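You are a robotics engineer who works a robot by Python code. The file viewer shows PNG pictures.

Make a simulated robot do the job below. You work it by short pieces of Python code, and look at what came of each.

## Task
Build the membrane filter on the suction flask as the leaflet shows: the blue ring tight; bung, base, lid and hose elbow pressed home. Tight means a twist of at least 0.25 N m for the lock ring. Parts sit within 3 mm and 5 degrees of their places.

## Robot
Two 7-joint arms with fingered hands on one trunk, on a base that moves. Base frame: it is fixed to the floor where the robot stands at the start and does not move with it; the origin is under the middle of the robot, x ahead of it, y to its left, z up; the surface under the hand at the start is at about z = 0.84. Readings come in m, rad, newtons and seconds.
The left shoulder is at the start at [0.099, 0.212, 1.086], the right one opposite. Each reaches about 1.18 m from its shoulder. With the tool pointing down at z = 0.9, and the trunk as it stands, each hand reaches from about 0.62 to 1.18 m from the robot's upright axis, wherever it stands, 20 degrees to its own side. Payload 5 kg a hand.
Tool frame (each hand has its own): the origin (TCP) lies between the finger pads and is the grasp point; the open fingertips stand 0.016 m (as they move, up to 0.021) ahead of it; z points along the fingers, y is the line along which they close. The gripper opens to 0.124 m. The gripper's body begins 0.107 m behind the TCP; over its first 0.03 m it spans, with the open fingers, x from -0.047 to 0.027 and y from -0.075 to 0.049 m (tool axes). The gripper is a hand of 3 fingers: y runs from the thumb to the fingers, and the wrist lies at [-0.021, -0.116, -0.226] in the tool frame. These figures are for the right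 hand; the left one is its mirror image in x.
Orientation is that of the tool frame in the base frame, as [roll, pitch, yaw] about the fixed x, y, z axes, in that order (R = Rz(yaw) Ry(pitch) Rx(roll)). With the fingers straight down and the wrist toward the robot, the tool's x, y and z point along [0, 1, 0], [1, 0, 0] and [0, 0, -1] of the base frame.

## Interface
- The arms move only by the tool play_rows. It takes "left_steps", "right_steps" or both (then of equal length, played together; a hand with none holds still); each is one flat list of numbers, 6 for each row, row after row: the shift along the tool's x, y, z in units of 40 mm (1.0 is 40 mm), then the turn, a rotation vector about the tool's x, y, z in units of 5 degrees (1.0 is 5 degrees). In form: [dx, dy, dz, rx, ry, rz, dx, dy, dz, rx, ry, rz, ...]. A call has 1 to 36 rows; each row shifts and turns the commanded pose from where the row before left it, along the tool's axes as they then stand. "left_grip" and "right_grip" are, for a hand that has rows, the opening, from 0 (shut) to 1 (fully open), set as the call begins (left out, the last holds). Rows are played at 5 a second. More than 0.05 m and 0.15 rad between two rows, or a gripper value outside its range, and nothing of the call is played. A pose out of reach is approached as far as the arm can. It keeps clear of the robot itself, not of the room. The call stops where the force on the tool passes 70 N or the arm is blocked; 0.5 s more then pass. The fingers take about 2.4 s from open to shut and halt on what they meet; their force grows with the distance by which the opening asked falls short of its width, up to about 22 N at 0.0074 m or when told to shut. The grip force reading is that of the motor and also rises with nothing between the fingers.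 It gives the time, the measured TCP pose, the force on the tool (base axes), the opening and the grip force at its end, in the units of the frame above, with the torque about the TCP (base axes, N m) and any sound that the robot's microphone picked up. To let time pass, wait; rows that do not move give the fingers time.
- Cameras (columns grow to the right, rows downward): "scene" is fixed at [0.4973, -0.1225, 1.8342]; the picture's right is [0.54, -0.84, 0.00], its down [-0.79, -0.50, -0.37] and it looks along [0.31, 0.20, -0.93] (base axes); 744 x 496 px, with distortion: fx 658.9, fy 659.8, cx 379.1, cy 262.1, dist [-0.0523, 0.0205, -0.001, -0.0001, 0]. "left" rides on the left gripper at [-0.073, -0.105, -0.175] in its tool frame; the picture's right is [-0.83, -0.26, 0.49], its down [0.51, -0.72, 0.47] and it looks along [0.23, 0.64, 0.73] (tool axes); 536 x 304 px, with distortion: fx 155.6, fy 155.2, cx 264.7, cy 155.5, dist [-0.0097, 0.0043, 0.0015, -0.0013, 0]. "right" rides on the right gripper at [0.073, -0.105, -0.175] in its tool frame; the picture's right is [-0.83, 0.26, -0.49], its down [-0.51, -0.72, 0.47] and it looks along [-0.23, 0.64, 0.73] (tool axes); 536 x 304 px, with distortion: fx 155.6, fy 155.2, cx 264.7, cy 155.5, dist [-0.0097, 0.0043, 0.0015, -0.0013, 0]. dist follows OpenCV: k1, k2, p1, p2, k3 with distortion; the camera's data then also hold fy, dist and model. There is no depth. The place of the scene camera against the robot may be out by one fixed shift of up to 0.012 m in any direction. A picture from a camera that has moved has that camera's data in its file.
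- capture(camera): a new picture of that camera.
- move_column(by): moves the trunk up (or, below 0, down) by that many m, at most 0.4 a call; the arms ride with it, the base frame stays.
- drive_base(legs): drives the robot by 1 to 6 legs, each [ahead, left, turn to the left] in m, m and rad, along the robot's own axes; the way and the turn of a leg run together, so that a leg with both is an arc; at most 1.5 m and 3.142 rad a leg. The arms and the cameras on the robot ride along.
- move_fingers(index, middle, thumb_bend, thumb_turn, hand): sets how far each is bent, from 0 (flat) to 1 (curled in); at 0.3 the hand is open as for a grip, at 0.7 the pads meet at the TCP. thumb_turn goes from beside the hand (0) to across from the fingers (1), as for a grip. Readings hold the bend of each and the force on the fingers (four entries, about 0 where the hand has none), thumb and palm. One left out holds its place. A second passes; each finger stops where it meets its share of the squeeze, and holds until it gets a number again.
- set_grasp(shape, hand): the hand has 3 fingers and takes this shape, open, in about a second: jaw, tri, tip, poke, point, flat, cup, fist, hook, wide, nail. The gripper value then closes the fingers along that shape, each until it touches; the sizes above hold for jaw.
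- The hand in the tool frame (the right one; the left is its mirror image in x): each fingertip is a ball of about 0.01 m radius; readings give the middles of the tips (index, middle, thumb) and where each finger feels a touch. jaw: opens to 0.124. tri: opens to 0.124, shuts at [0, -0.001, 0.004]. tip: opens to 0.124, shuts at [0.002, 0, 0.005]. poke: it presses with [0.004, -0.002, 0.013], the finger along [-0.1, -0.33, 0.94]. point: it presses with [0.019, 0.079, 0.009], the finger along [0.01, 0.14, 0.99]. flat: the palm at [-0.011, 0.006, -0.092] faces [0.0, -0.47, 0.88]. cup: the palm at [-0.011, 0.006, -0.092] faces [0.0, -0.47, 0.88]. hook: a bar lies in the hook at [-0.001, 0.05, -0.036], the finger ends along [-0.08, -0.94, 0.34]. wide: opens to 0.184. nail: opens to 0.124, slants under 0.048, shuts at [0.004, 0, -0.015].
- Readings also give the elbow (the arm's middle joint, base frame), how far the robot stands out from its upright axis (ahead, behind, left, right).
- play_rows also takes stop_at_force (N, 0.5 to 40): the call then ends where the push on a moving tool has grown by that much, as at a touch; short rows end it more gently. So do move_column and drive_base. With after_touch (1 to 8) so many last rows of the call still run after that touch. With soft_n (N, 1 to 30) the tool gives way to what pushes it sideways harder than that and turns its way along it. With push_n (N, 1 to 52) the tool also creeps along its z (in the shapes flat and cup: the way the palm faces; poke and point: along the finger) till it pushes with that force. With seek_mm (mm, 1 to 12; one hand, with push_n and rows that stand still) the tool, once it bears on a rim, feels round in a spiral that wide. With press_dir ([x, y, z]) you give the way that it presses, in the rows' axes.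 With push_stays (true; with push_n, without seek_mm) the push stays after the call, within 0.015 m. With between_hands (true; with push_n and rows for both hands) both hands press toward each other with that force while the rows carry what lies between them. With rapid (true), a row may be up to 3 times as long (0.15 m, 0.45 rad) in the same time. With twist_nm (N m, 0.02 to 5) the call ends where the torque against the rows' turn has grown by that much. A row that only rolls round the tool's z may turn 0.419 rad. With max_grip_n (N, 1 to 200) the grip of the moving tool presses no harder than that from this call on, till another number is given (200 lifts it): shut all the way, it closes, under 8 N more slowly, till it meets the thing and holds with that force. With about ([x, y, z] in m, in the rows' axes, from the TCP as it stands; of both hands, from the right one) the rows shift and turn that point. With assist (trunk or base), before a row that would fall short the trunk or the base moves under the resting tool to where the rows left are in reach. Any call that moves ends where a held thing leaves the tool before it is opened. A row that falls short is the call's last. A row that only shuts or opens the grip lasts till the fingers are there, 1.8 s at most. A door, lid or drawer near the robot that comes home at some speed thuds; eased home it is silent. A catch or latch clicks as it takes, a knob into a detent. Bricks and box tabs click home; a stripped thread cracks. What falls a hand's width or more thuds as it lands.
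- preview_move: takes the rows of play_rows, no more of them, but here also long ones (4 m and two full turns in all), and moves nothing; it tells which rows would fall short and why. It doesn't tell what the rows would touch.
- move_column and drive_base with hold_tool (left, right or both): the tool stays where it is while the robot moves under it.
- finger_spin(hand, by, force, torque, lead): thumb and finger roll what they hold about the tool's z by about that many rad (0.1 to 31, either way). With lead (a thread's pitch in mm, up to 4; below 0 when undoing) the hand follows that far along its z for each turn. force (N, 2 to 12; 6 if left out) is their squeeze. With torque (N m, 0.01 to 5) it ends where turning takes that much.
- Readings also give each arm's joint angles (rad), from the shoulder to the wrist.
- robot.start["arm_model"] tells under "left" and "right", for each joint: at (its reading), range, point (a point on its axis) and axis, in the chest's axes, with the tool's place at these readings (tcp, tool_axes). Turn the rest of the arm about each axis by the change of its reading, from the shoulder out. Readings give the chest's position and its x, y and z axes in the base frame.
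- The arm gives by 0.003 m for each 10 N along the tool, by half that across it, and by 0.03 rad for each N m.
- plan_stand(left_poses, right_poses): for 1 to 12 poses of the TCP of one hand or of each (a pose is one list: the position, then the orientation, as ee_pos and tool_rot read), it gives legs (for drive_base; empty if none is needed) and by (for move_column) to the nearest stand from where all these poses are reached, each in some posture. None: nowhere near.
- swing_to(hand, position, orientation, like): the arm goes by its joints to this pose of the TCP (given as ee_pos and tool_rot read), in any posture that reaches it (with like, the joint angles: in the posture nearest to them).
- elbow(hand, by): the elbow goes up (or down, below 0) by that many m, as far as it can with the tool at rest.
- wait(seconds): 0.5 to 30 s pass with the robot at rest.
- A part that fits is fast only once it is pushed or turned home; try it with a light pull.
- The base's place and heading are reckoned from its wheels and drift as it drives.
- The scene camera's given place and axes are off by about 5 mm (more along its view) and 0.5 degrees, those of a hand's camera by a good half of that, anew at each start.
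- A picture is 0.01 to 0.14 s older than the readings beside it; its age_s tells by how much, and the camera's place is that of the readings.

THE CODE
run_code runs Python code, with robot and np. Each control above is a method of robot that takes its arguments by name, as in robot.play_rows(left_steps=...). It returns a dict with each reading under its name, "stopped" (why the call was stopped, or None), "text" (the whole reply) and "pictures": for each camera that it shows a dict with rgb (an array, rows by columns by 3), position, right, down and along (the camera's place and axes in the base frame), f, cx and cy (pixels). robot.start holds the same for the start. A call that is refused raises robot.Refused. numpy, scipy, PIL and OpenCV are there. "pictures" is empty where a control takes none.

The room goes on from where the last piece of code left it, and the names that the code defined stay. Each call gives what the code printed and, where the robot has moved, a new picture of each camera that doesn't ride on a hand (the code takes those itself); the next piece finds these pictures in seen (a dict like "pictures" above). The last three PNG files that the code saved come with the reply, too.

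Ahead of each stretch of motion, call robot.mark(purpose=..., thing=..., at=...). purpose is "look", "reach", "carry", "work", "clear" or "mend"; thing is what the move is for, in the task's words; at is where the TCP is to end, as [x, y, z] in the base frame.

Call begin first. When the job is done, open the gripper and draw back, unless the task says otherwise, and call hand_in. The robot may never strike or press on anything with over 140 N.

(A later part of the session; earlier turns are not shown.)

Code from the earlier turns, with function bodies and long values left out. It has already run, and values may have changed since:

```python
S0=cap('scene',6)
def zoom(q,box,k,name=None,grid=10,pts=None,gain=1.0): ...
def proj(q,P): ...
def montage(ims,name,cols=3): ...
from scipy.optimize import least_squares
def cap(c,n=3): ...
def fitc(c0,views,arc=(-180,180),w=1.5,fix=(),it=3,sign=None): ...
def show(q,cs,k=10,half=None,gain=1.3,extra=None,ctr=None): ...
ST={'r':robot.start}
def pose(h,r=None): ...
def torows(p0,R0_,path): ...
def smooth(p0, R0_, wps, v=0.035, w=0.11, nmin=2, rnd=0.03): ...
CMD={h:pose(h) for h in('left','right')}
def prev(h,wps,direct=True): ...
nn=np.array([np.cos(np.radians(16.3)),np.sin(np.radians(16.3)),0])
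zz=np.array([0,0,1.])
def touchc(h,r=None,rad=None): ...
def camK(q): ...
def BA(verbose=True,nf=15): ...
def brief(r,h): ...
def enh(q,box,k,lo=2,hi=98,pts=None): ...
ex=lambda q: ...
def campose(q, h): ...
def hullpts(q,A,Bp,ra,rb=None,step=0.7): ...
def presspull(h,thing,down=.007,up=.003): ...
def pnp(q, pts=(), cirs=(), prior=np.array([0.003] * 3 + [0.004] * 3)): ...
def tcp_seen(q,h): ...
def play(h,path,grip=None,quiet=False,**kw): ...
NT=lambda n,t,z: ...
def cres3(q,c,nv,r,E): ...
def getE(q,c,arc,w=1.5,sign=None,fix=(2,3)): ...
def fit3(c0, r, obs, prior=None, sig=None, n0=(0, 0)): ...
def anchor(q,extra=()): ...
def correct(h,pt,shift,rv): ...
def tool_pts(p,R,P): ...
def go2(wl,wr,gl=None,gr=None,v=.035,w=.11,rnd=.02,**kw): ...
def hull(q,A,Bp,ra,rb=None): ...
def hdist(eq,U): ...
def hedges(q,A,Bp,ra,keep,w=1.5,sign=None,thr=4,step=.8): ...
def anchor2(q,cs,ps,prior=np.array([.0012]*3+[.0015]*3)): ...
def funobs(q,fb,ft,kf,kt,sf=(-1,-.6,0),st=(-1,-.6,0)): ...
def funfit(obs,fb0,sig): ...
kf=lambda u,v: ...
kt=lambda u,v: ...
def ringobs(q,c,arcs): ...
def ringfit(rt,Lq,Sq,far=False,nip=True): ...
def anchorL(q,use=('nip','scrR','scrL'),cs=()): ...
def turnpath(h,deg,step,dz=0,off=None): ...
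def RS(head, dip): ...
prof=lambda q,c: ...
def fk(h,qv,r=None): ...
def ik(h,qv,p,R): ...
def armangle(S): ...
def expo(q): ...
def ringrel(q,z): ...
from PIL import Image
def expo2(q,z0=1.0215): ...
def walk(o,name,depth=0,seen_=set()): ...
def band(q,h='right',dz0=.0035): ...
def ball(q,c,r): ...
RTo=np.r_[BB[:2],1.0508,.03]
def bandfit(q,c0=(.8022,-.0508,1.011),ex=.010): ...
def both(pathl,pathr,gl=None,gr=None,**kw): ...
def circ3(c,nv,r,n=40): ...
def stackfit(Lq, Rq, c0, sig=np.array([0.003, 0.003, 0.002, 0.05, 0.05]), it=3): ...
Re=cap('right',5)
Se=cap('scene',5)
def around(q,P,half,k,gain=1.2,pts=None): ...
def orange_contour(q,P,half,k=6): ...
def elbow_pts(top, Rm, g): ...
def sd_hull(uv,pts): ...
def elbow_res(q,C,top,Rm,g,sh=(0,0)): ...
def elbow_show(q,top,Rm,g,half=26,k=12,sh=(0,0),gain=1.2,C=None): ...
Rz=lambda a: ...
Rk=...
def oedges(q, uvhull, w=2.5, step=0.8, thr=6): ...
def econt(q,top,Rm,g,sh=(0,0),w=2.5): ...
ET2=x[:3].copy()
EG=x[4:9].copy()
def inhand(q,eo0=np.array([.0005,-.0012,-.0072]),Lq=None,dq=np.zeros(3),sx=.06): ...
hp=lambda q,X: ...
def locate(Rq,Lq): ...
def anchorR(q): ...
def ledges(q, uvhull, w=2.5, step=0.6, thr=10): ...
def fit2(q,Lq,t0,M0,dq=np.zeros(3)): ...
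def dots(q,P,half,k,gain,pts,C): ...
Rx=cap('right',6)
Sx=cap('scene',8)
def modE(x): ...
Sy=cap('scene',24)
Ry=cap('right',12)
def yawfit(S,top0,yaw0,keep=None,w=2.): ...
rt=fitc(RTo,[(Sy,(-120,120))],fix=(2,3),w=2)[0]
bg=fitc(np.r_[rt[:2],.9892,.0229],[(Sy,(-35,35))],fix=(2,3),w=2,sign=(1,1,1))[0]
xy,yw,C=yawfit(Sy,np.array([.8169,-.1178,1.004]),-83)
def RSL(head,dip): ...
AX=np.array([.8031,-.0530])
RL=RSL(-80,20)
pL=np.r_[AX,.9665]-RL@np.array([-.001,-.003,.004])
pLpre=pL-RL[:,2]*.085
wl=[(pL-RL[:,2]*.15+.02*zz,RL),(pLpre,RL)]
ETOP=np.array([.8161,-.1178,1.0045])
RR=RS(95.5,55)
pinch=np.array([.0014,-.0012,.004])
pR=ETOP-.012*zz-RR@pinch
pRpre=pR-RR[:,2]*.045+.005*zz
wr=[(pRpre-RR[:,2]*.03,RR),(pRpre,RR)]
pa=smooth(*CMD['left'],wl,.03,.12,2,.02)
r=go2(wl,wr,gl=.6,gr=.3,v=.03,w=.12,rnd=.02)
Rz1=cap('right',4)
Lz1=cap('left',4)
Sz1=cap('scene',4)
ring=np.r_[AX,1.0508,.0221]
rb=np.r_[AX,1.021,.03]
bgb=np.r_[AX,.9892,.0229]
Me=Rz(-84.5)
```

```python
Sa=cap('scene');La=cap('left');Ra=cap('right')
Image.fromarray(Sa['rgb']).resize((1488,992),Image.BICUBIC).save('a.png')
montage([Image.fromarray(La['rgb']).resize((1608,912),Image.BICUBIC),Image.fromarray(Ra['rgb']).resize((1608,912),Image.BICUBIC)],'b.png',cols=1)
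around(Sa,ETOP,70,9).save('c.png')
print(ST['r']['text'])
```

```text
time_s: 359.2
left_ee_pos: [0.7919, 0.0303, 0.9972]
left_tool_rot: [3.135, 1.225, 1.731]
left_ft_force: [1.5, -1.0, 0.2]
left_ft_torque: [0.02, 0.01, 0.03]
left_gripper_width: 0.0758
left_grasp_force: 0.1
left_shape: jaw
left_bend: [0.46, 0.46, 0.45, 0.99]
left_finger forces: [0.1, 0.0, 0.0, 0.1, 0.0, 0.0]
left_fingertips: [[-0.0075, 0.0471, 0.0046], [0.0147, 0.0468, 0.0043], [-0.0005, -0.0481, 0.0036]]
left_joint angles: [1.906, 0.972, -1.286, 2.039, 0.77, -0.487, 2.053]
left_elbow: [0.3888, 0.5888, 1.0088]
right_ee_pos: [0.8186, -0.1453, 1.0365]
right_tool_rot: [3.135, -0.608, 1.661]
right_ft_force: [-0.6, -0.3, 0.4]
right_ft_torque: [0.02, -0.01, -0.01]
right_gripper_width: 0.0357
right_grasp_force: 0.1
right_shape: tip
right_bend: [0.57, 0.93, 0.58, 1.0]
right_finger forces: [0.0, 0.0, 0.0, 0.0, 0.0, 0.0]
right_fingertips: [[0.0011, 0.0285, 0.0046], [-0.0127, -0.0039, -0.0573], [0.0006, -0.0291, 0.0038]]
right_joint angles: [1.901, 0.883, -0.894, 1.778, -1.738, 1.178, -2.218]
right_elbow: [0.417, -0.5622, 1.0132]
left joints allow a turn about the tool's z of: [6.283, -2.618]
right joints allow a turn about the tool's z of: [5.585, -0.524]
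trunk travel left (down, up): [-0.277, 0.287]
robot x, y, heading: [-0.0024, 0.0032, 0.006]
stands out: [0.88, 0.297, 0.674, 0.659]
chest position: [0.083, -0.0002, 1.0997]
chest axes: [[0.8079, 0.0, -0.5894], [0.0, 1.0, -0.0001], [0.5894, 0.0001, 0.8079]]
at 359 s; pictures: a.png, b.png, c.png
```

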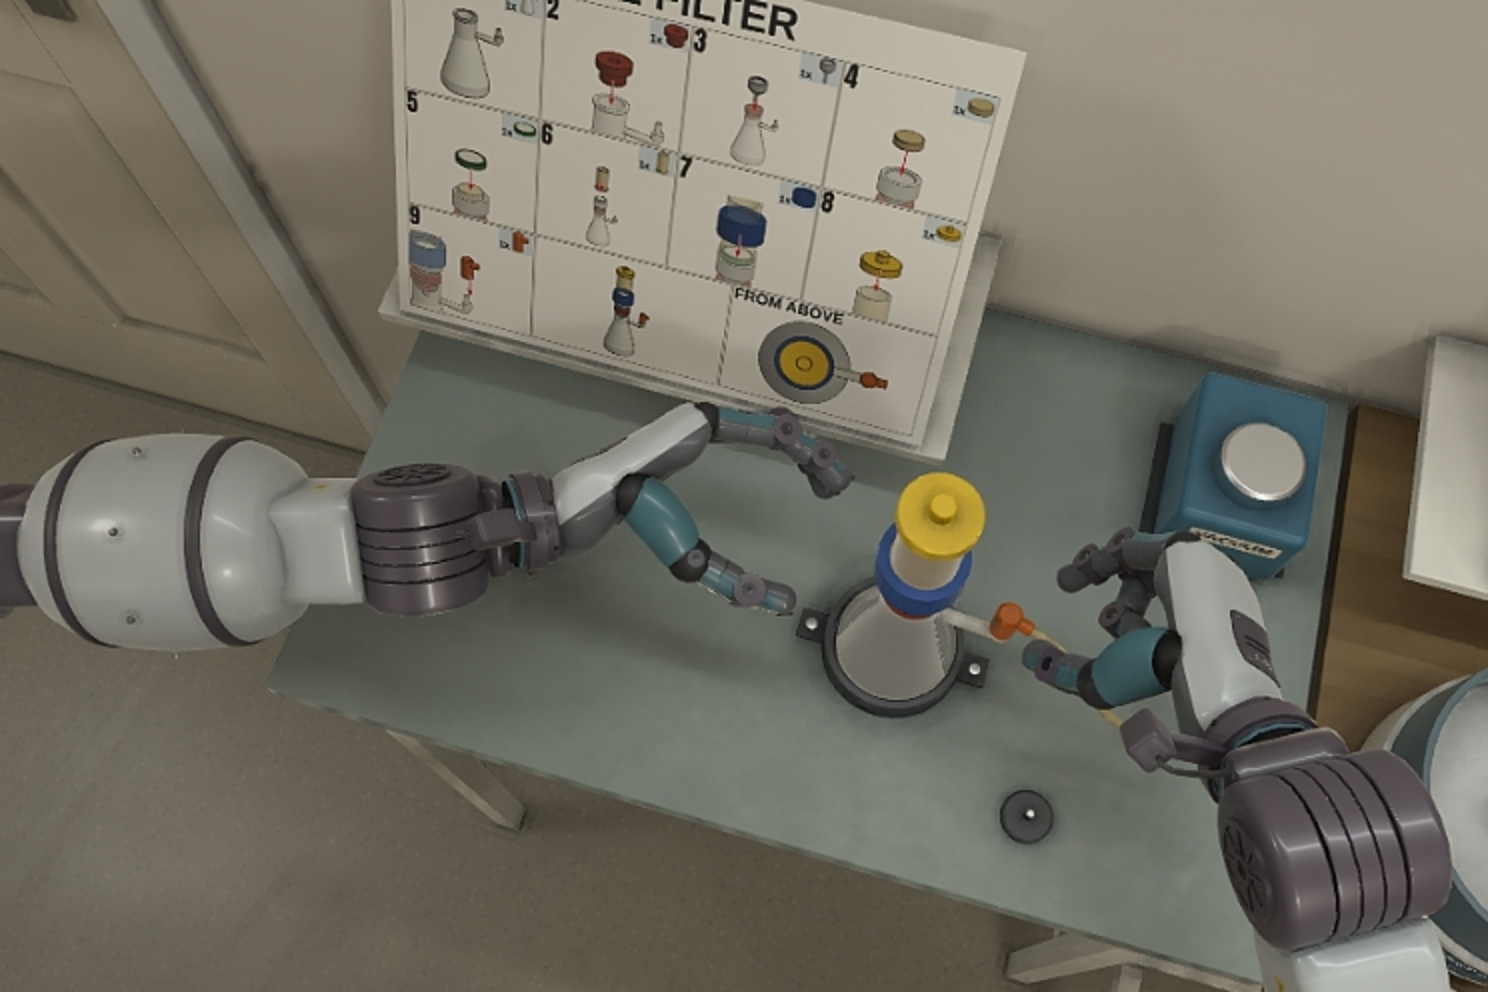

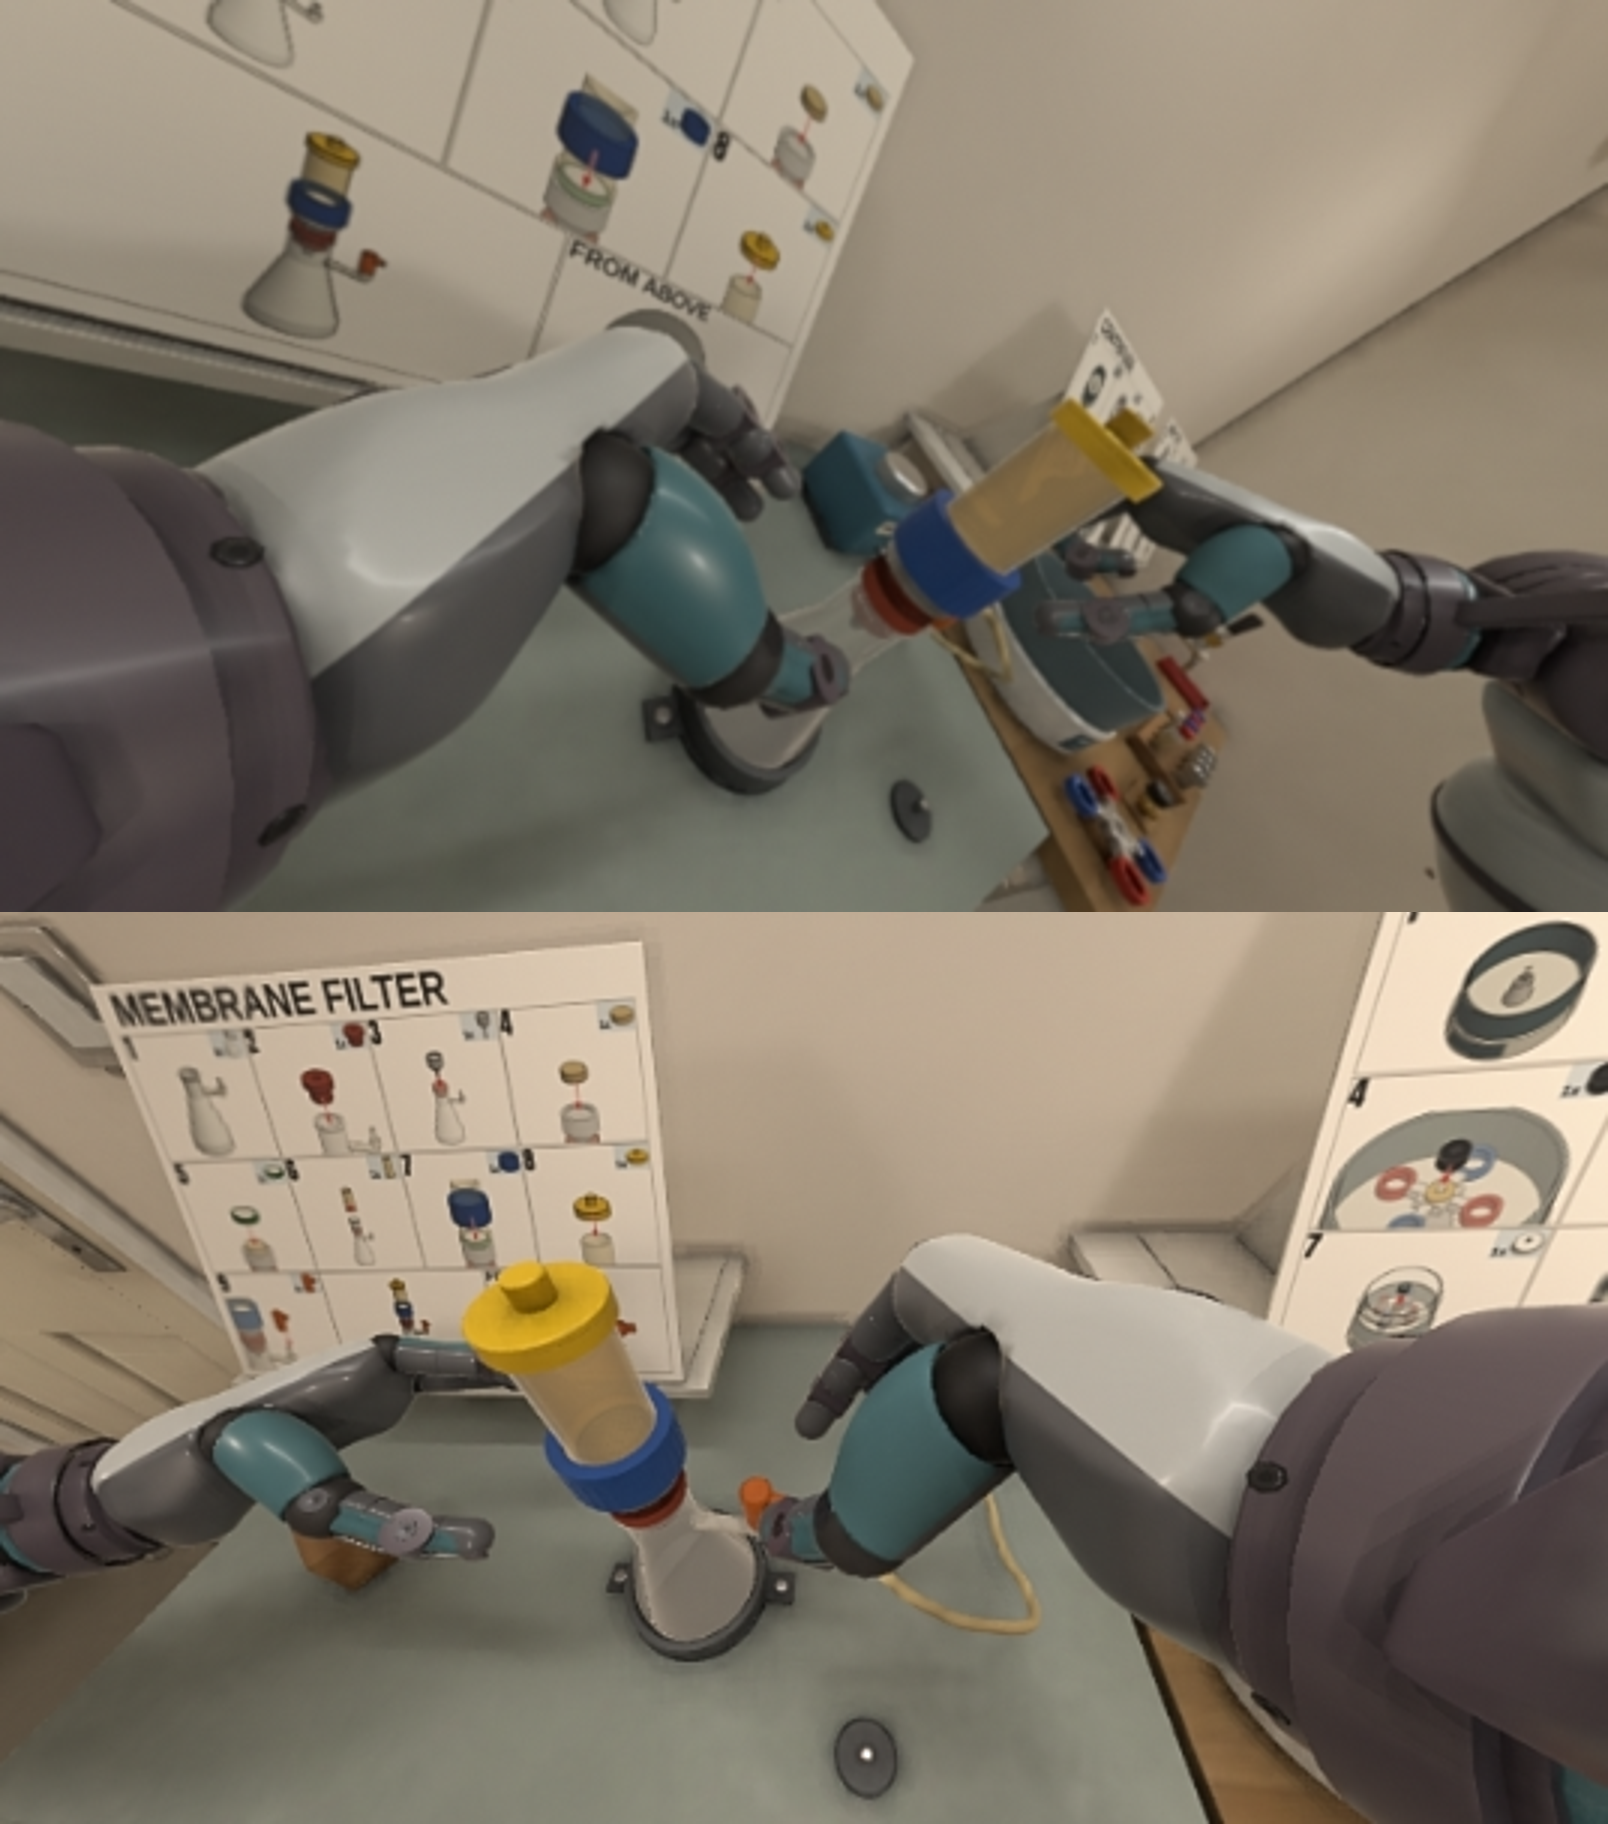

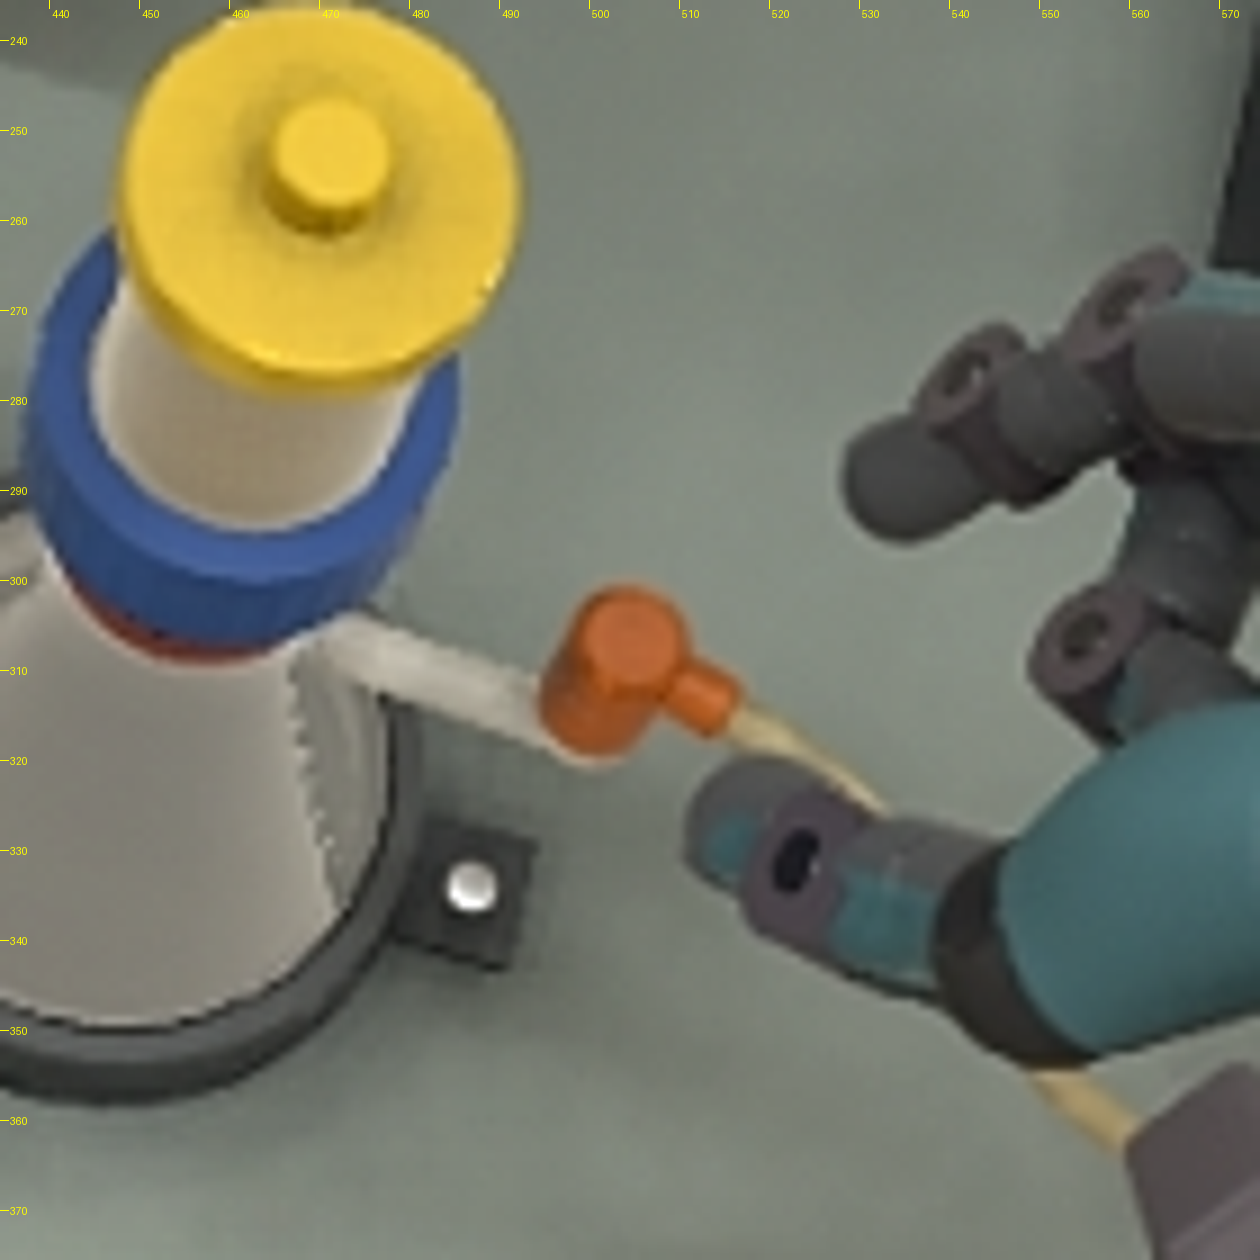

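```python
robot.mark(purpose='mend',thing='flask neck and hose elbow',at=[float(x) for x in pR])
RL=CMD['left'][1];RR=CMD['right'][1]
zR=RR[:,2]
r=go2([(pL,RL)],[(pR-zR*0.022,RR)],v=0.02,stop_at_force=None) if False else go2([(pL,RL)],[(pR-zR*0.022,RR)],v=0.02)
Sb=cap('scene');Lb=cap('left');Rb=cap('right')
montage([around(Sb,np.r_[AX[:2],0.98],70,6),around(Lb,np.r_[AX[:2],0.97],70,6),around(Rb,np.r_[AX[:2],0.98],70,6)],'a.png',cols=2)
```

```text
left t 360.9 | p [ 0.8032 -0.0482  0.9672] rpy [179.6  70.2  99.2] F [-0.6, -0.7, 0.2] T [0.04, 0.02, 0.04] w 0.0758 gf 0.1
   tips [[-0.0075, 0.0471, 0.0046], [0.0147, 0.0468, 0.0043], [-0.0005, -0.0481, 0.0036]] ff [0.0, 0.0, 0.0, 0.0, 0.0, 0.1] touch None
   NOTE ["left joints allow a turn about the tool's z of: [6.283, -2.618]", "right joints allow a turn about the tool's z of: [5.76, -0.524]"]
right t 360.9 | p [ 0.8203 -0.1349  1.0122] rpy [179.6 -34.8  95.2] F [-0.1, 0.8, 0.5] T [0.02, 0.01, 0.01] w 0.0357 gf 0.0
   tips [[0.0011, 0.0285, 0.0046], [-0.0127, -0.0039, -0.0573], [0.0006, -0.0291, 0.0038]] ff [0.0, 0.1, 0.0, 0.1, 0.1, 0.0] touch None
   NOTE ["left joints allow a turn about the tool's z of: [6.283, -2.618]", "right joints allow a turn about the tool's z of: [5.76, -0.524]"]
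at 361 s; pictures: scene, a.png
```

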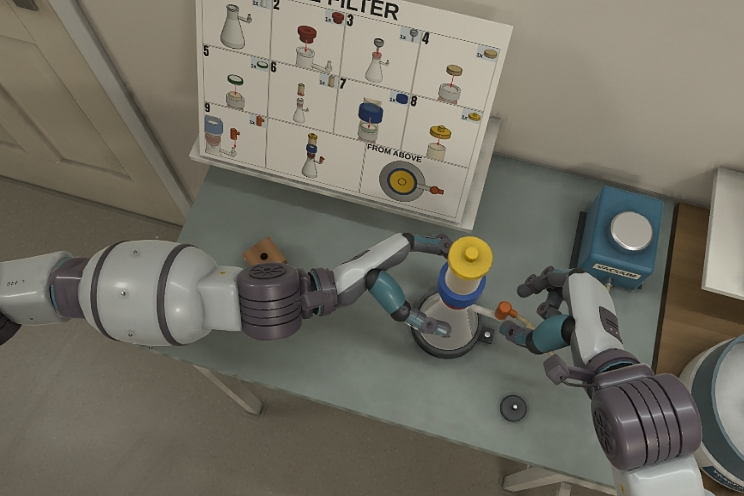

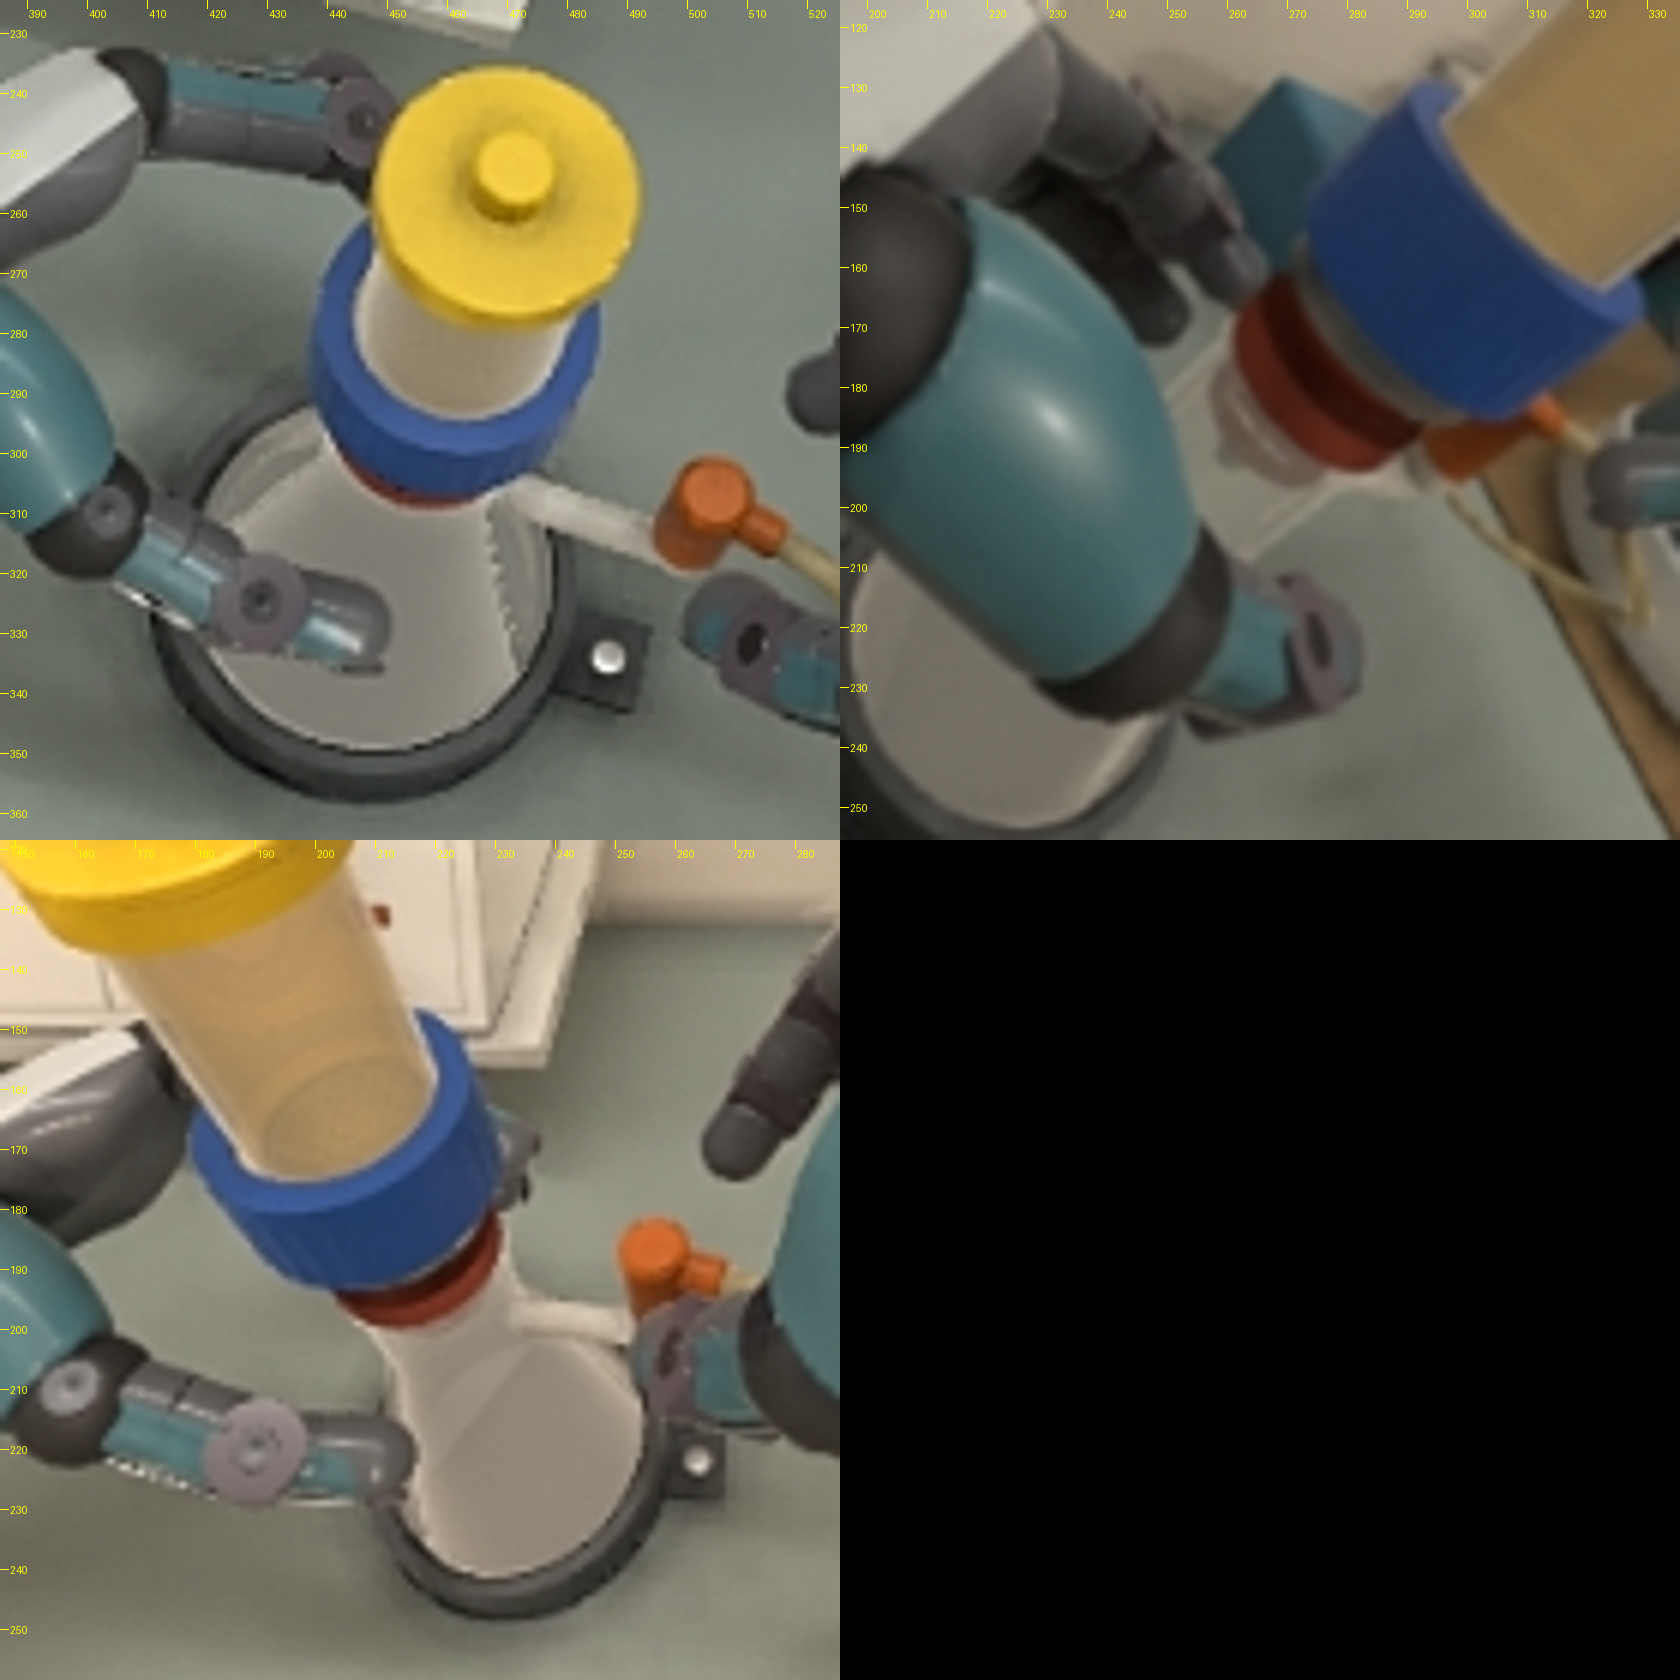

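```python
p0=CMD['right'][0]
N=8
pr=[(p0+(pR-p0)*min(1,(i+1)/4),RR) for i in range(N)]
r=both([CMD['left']]*N,pr,gl=0.0)
Sc=cap('scene');Lc=cap('left');Rc_=cap('right')
montage([around(Sc,np.r_[0.81,-0.085,0.98],70,6),around(Lc,np.r_[AX[:2],0.97],70,6),around(Rc_,np.r_[0.81,-0.085,0.98],70,6)],'a.png',cols=2)
print(r['text'])
```

```text
left t 362.9 | p [ 0.8033 -0.0485  0.9669] rpy [179.6  70.2  99.2] F [0.69, 0.04, 0.08] T [0.02, -0.02, -0.02] w 0.036 gf 18.3
   tips [[-0.0099, 0.0261, 0.0054], [0.0152, 0.0265, 0.005], [0.0009, -0.0302, 0.0039]] ff [10.9, 4.8, 0.1, 0.1, 15.4, 0.0] touch [[-0.0083, 0.0188, 0.0042], [0.0155, 0.0188, 0.0063], [0.0003, -0.0231, 0.0035]]
   NOTE ["left joints allow a turn about the tool's z of: [6.283, -2.618]", "right joints allow a turn about the tool's z of: [5.934, -0.524]"]
right t 362.9 | p [ 0.8172 -0.1219  0.9938] rpy [179.6 -34.8  95.2] F [-0.03, 0.24, 0.25] T [0.0, -0.01, -0.02] w 0.0357 gf 0.0
   tips [[0.0011, 0.0285, 0.0046], [-0.0127, -0.0039, -0.0573], [0.0006, -0.0291, 0.0038]] ff [0.1, 0.1, 0.0, 0.1, 0.1, 0.0] touch None
   NOTE ["left joints allow a turn about the tool's z of: [6.283, -2.618]", "right joints allow a turn about the tool's z of: [5.934, -0.524]"]
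time_s: 362.9
left_ee_pos: [0.8033, -0.0485, 0.9669]
left_tool_rot: [3.135, 1.225, 1.731]
left_ft_force: [1.2, 0.5, 0.8]
left_mean force: [0.69, 0.04, 0.08]
left_ft_torque: [0.02, -0.02, -0.02]
left_gripper_width: 0.036
left_grasp_force: 18.3
left_shape: jaw
left_bend: [0.6, 0.6, 0.57, 1.0]
left_finger forces: [10.9, 4.8, 0.1, 0.1, 15.4, 0.0]
left_fingertips: [[-0.0099, 0.0261, 0.0054], [0.0152, 0.0265, 0.005], [0.0009, -0.0302, 0.0039]]
left_touch: [[-0.0083, 0.0188, 0.0042], [0.0155, 0.0188, 0.0063], [0.0003, -0.0231, 0.0035]]
left_joint angles: [1.812, 0.794, -1.236, 1.99, 0.588, -0.585, 2.136]
left_elbow: [0.437, 0.5261, 0.9632]
right_ee_pos: [0.8172, -0.1219, 0.9938]
right_tool_rot: [3.135, -0.608, 1.661]
right_ft_force: [0.4, 0.1, 0.6]
right_mean force: [-0.03, 0.24, 0.25]
right_ft_torque: [0.0, -0.01, -0.02]
right_gripper_width: 0.0357
right_grasp_force: 0.0
right_shape: tip
right_bend: [0.57, 0.93, 0.58, 1.0]
right_finger forces: [0.1, 0.1, 0.0, 0.1, 0.1, 0.0]
right_fingertips: [[0.0011, 0.0285, 0.0046], [-0.0127, -0.0039, -0.0573], [0.0006, -0.0291, 0.0038]]
right_joint angles: [1.845, 0.866, -0.92, 1.813, -1.806, 1.127, -2.178]
right_elbow: [0.4207, -0.5593, 0.992]
left joints allow a turn about the tool's z of: [6.283, -2.618]
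right joints allow a turn about the tool's z of: [5.934, -0.524]
trunk travel left (down, up): [-0.277, 0.287]
robot x, y, heading: [-0.0024, 0.0032, 0.006]
stands out: [0.878, 0.297, 0.615, 0.653]
chest position: [0.0822, -0.0002, 1.1001]
chest axes: [[0.8082, 0.0, -0.5889], [0.0001, 1.0, 0.0001], [0.5889, -0.0001, 0.8082]]
at 363 s; pictures: scene, a.png
```

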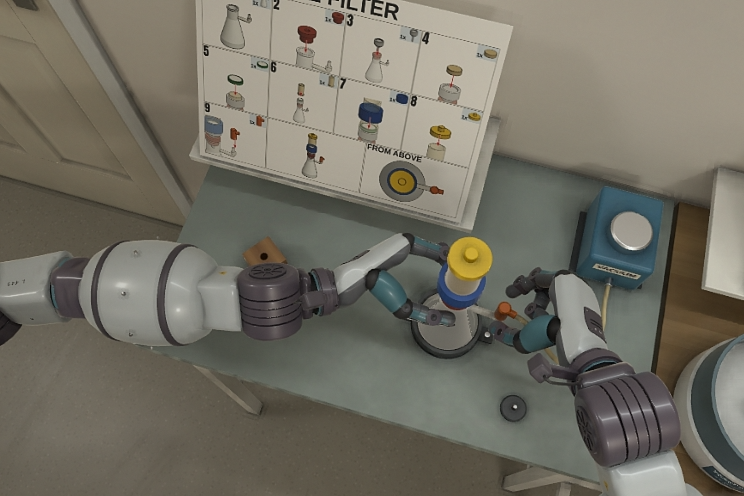

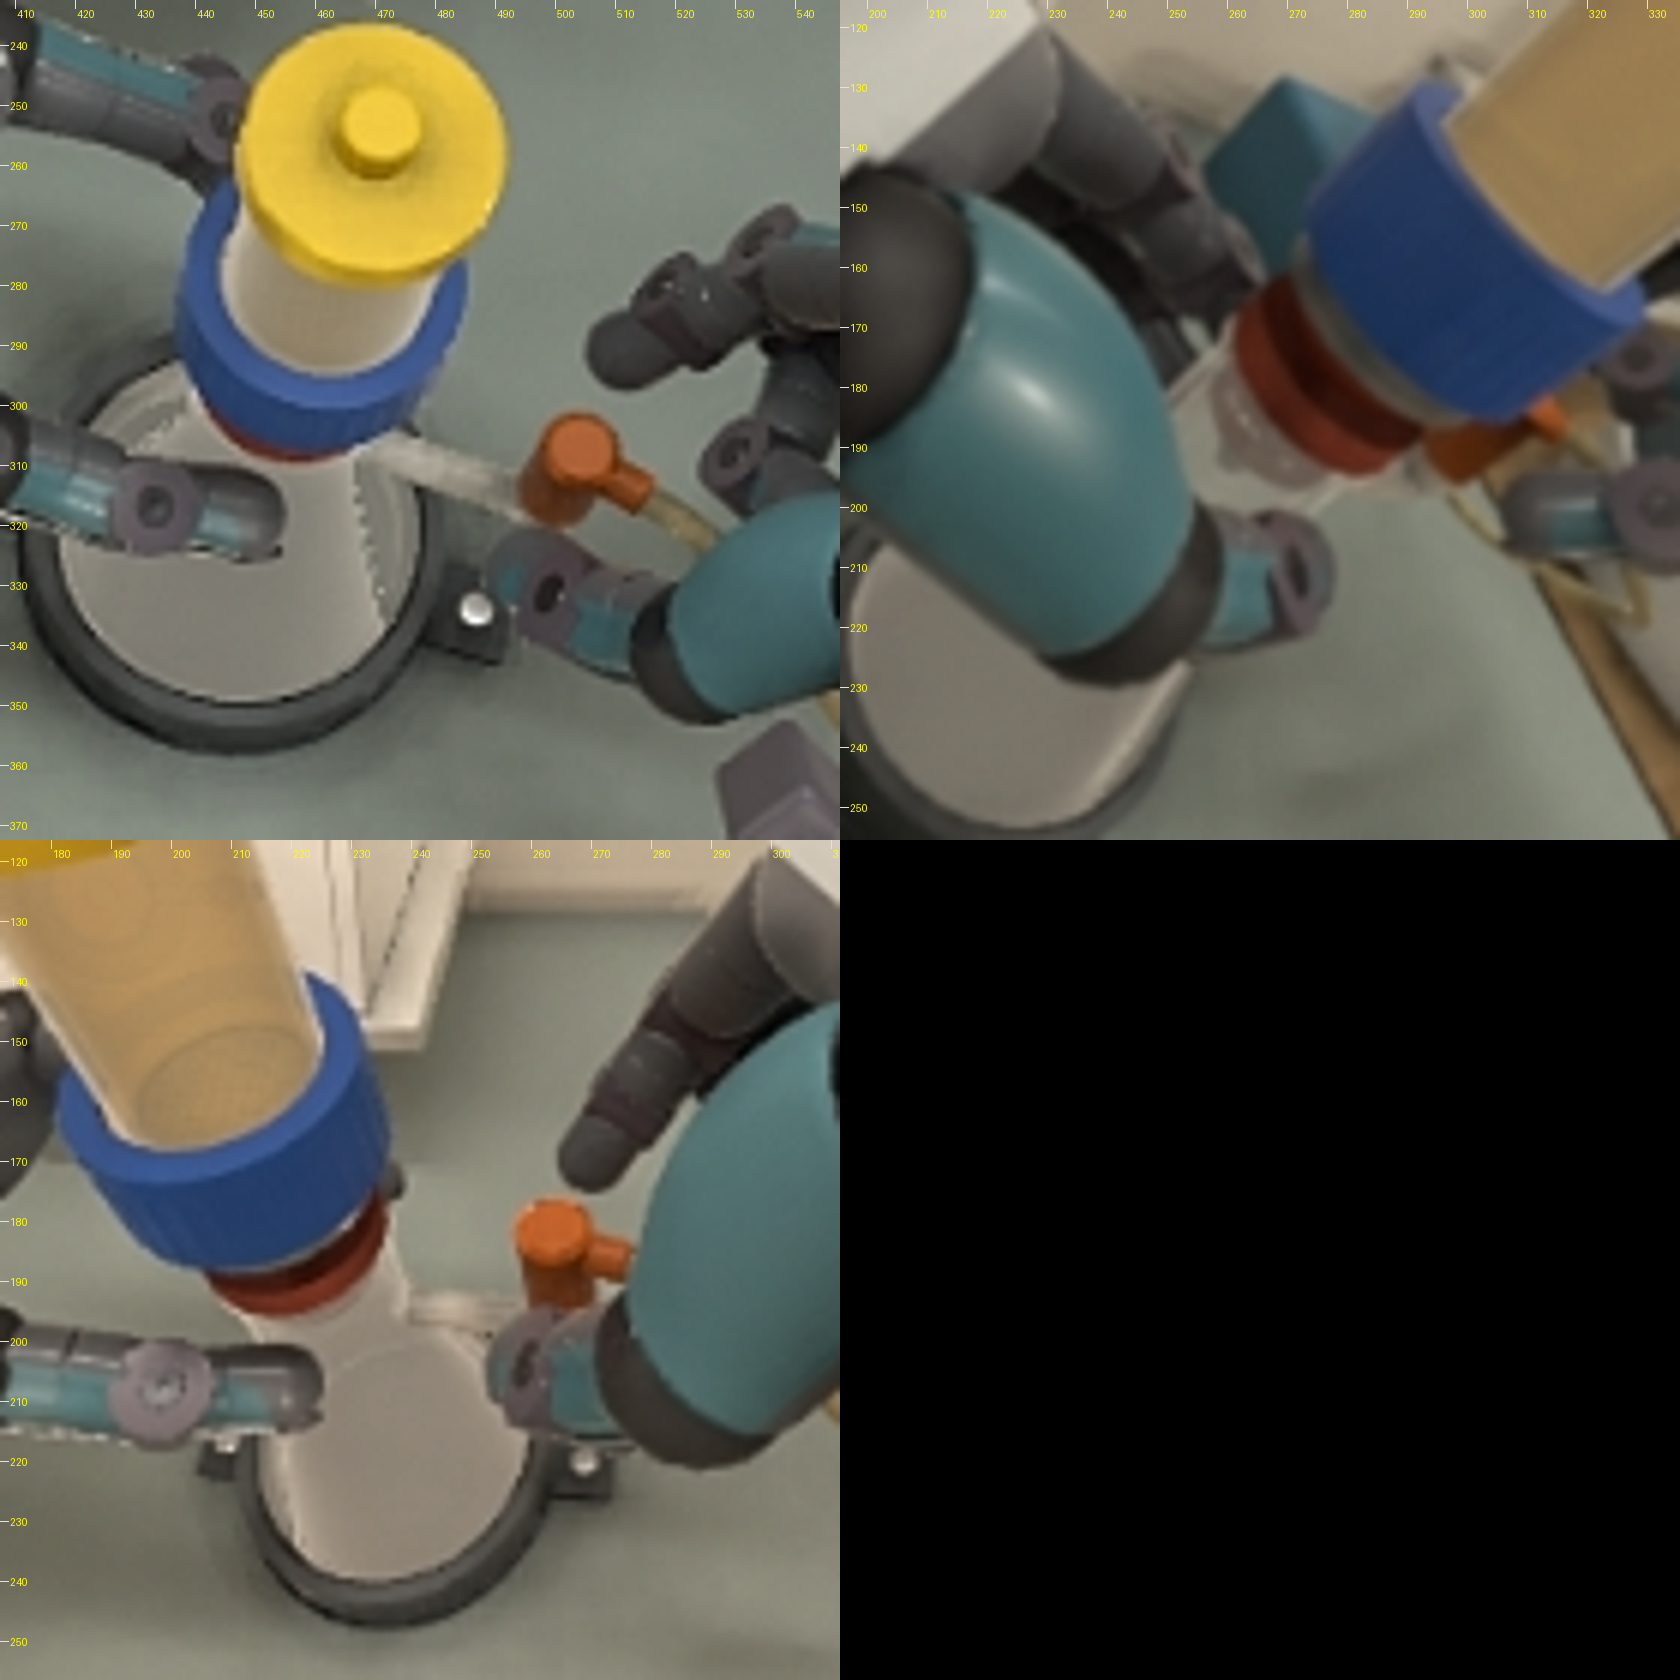

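```python
for S in (Sa,Sb,Sc):
    xy,yw,C=yawfit(S,ETOP,-84.5)
    xy,yw,C=yawfit(S,np.r_[xy,ETOP[2]],yw)
    print(xy,yw,len(C))
ims=[dots(Sc,ETOP,22,18,1.2,[hp(Sc,X) for X in elbow_pts(np.r_[xy,ETOP[2]],Rz(yw),EG)],C)]
pe,Re_=campose(Rc_,'right')
pin=pe+Re_@pinch
print('pinch world',pin)
ims.append(around(Rc_,ETOP,22,18,pts=[hp(Rc_,X) for X in elbow_pts(ETOP,Rz(-84.5),EG)]+[proj(Rc_,pin)]))
montage(ims,'a.png',cols=2)
```

```text
[ 0.8157 -0.1177] -84.80631264446733 83
[ 0.8156 -0.1177] -83.78672889803651 82
[ 0.8145 -0.1177] -84.14138126957246 82
pinch world [ 0.8168 -0.1186  0.99  ]
at 363 s; pictures: a.png
```

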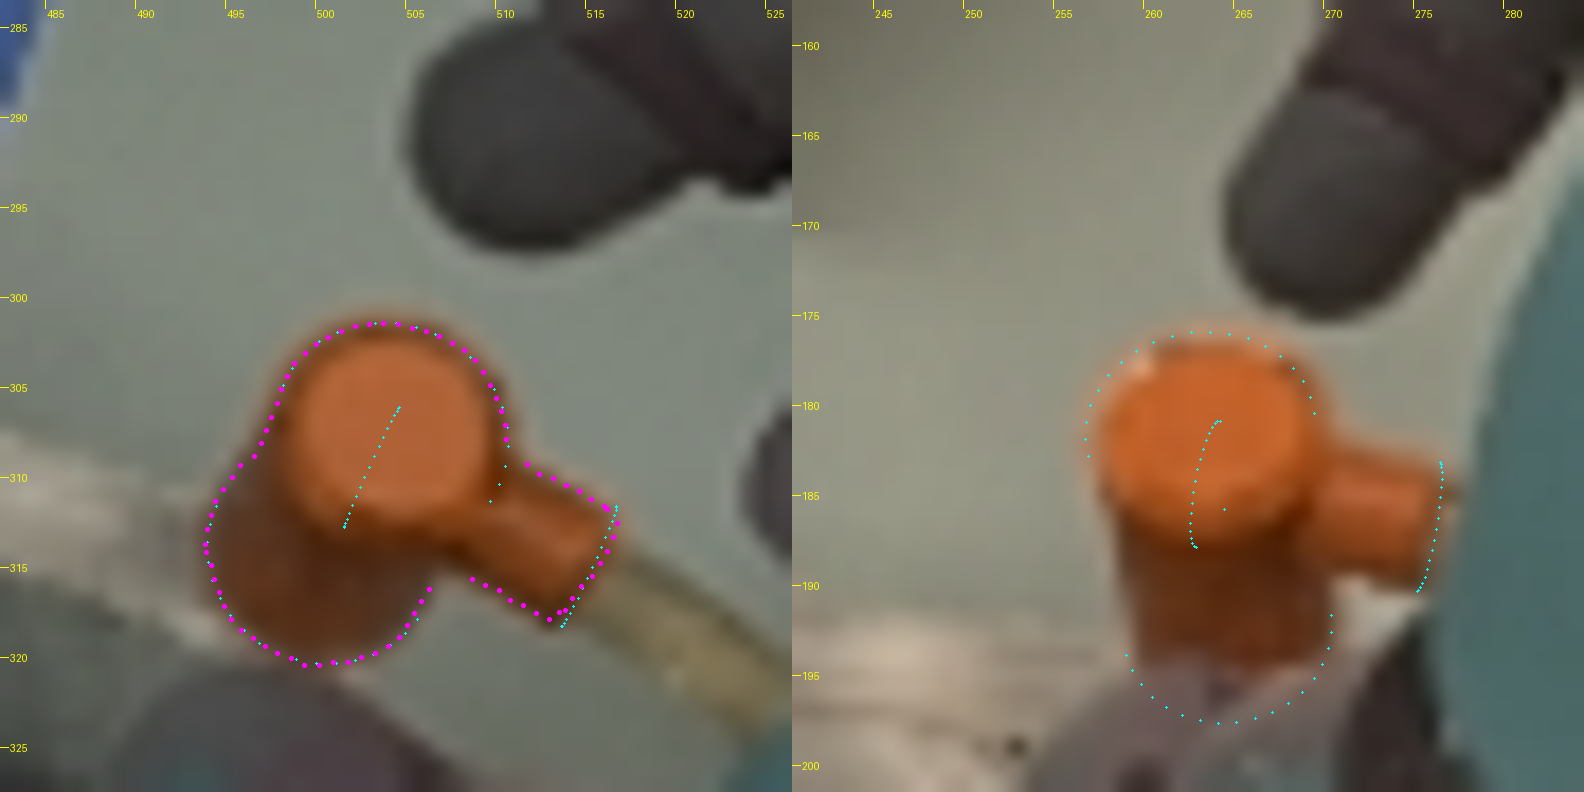

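```python
N=6
pl0=CMD['left'][0];pR2=pR+np.array([-0.0012,0,0.0005])
r=both([(pl0-zz*0.004*min(1,(i+1)/3),RL) for i in range(N)],[(pR2,RR)]*N,gr=0.0)
Sd=cap('scene');Rd=cap('right')
xy,yw,C=yawfit(Sd,np.r_[0.8145,-0.1177,ETOP[2]],-84.2);print(xy,yw,len(C))
montage([dots(Sd,ETOP,30,14,1.2,[hp(Sd,X) for X in elbow_pts(np.r_[xy,ETOP[2]],Rz(yw),EG)],C),around(Rd,ETOP,30,14)],'a.png',cols=2)
```

```text
left t 364.7 | p [ 0.804  -0.0482  0.9663] rpy [179.2  70.3  98.5] F [-0.37, -0.68, 4.85] T [-0.03, 0.01, -0.02] w 0.0344 gf 18.5
   tips [[-0.0089, 0.0252, 0.0047], [0.015, 0.0254, 0.0044], [-0.0014, -0.0325, 0.0043]] ff [11.8, 6.1, 0.0, 0.1, 18.7, 0.1] touch [[-0.0092, 0.0173, 0.0035], [0.0161, 0.0178, 0.0073], [-0.0003, -0.0238, 0.0038]]
   NOTE ["left joints allow a turn about the tool's z of: [6.283, -2.618]", "right joints allow a turn about the tool's z of: [5.934, -0.524]"]
right t 364.7 | p [ 0.8164 -0.1223  0.9948] rpy [179.6 -34.8  95.2] F [0.33, 0.07, 0.27] T [-0.02, 0.02, -0.04] w 0.0131 gf 20.1
   tips [[0.0037, 0.0142, 0.0054], [-0.0136, -0.0055, -0.0642], [0.0014, -0.0181, 0.0033]] ff [17.3, 0.0, 0.0, 0.0, 17.5, 0.1] touch [[0.0035, 0.0083, 0.0052], None, [0.0015, -0.0104, 0.0038]]
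   NOTE ["left joints allow a turn about the tool's z of: [6.283, -2.618]", "right joints allow a turn about the tool's z of: [5.934, -0.524]"]
[ 0.8146 -0.1175] -81.63372246674881 63
at 365 s; pictures: scene, a.png
```

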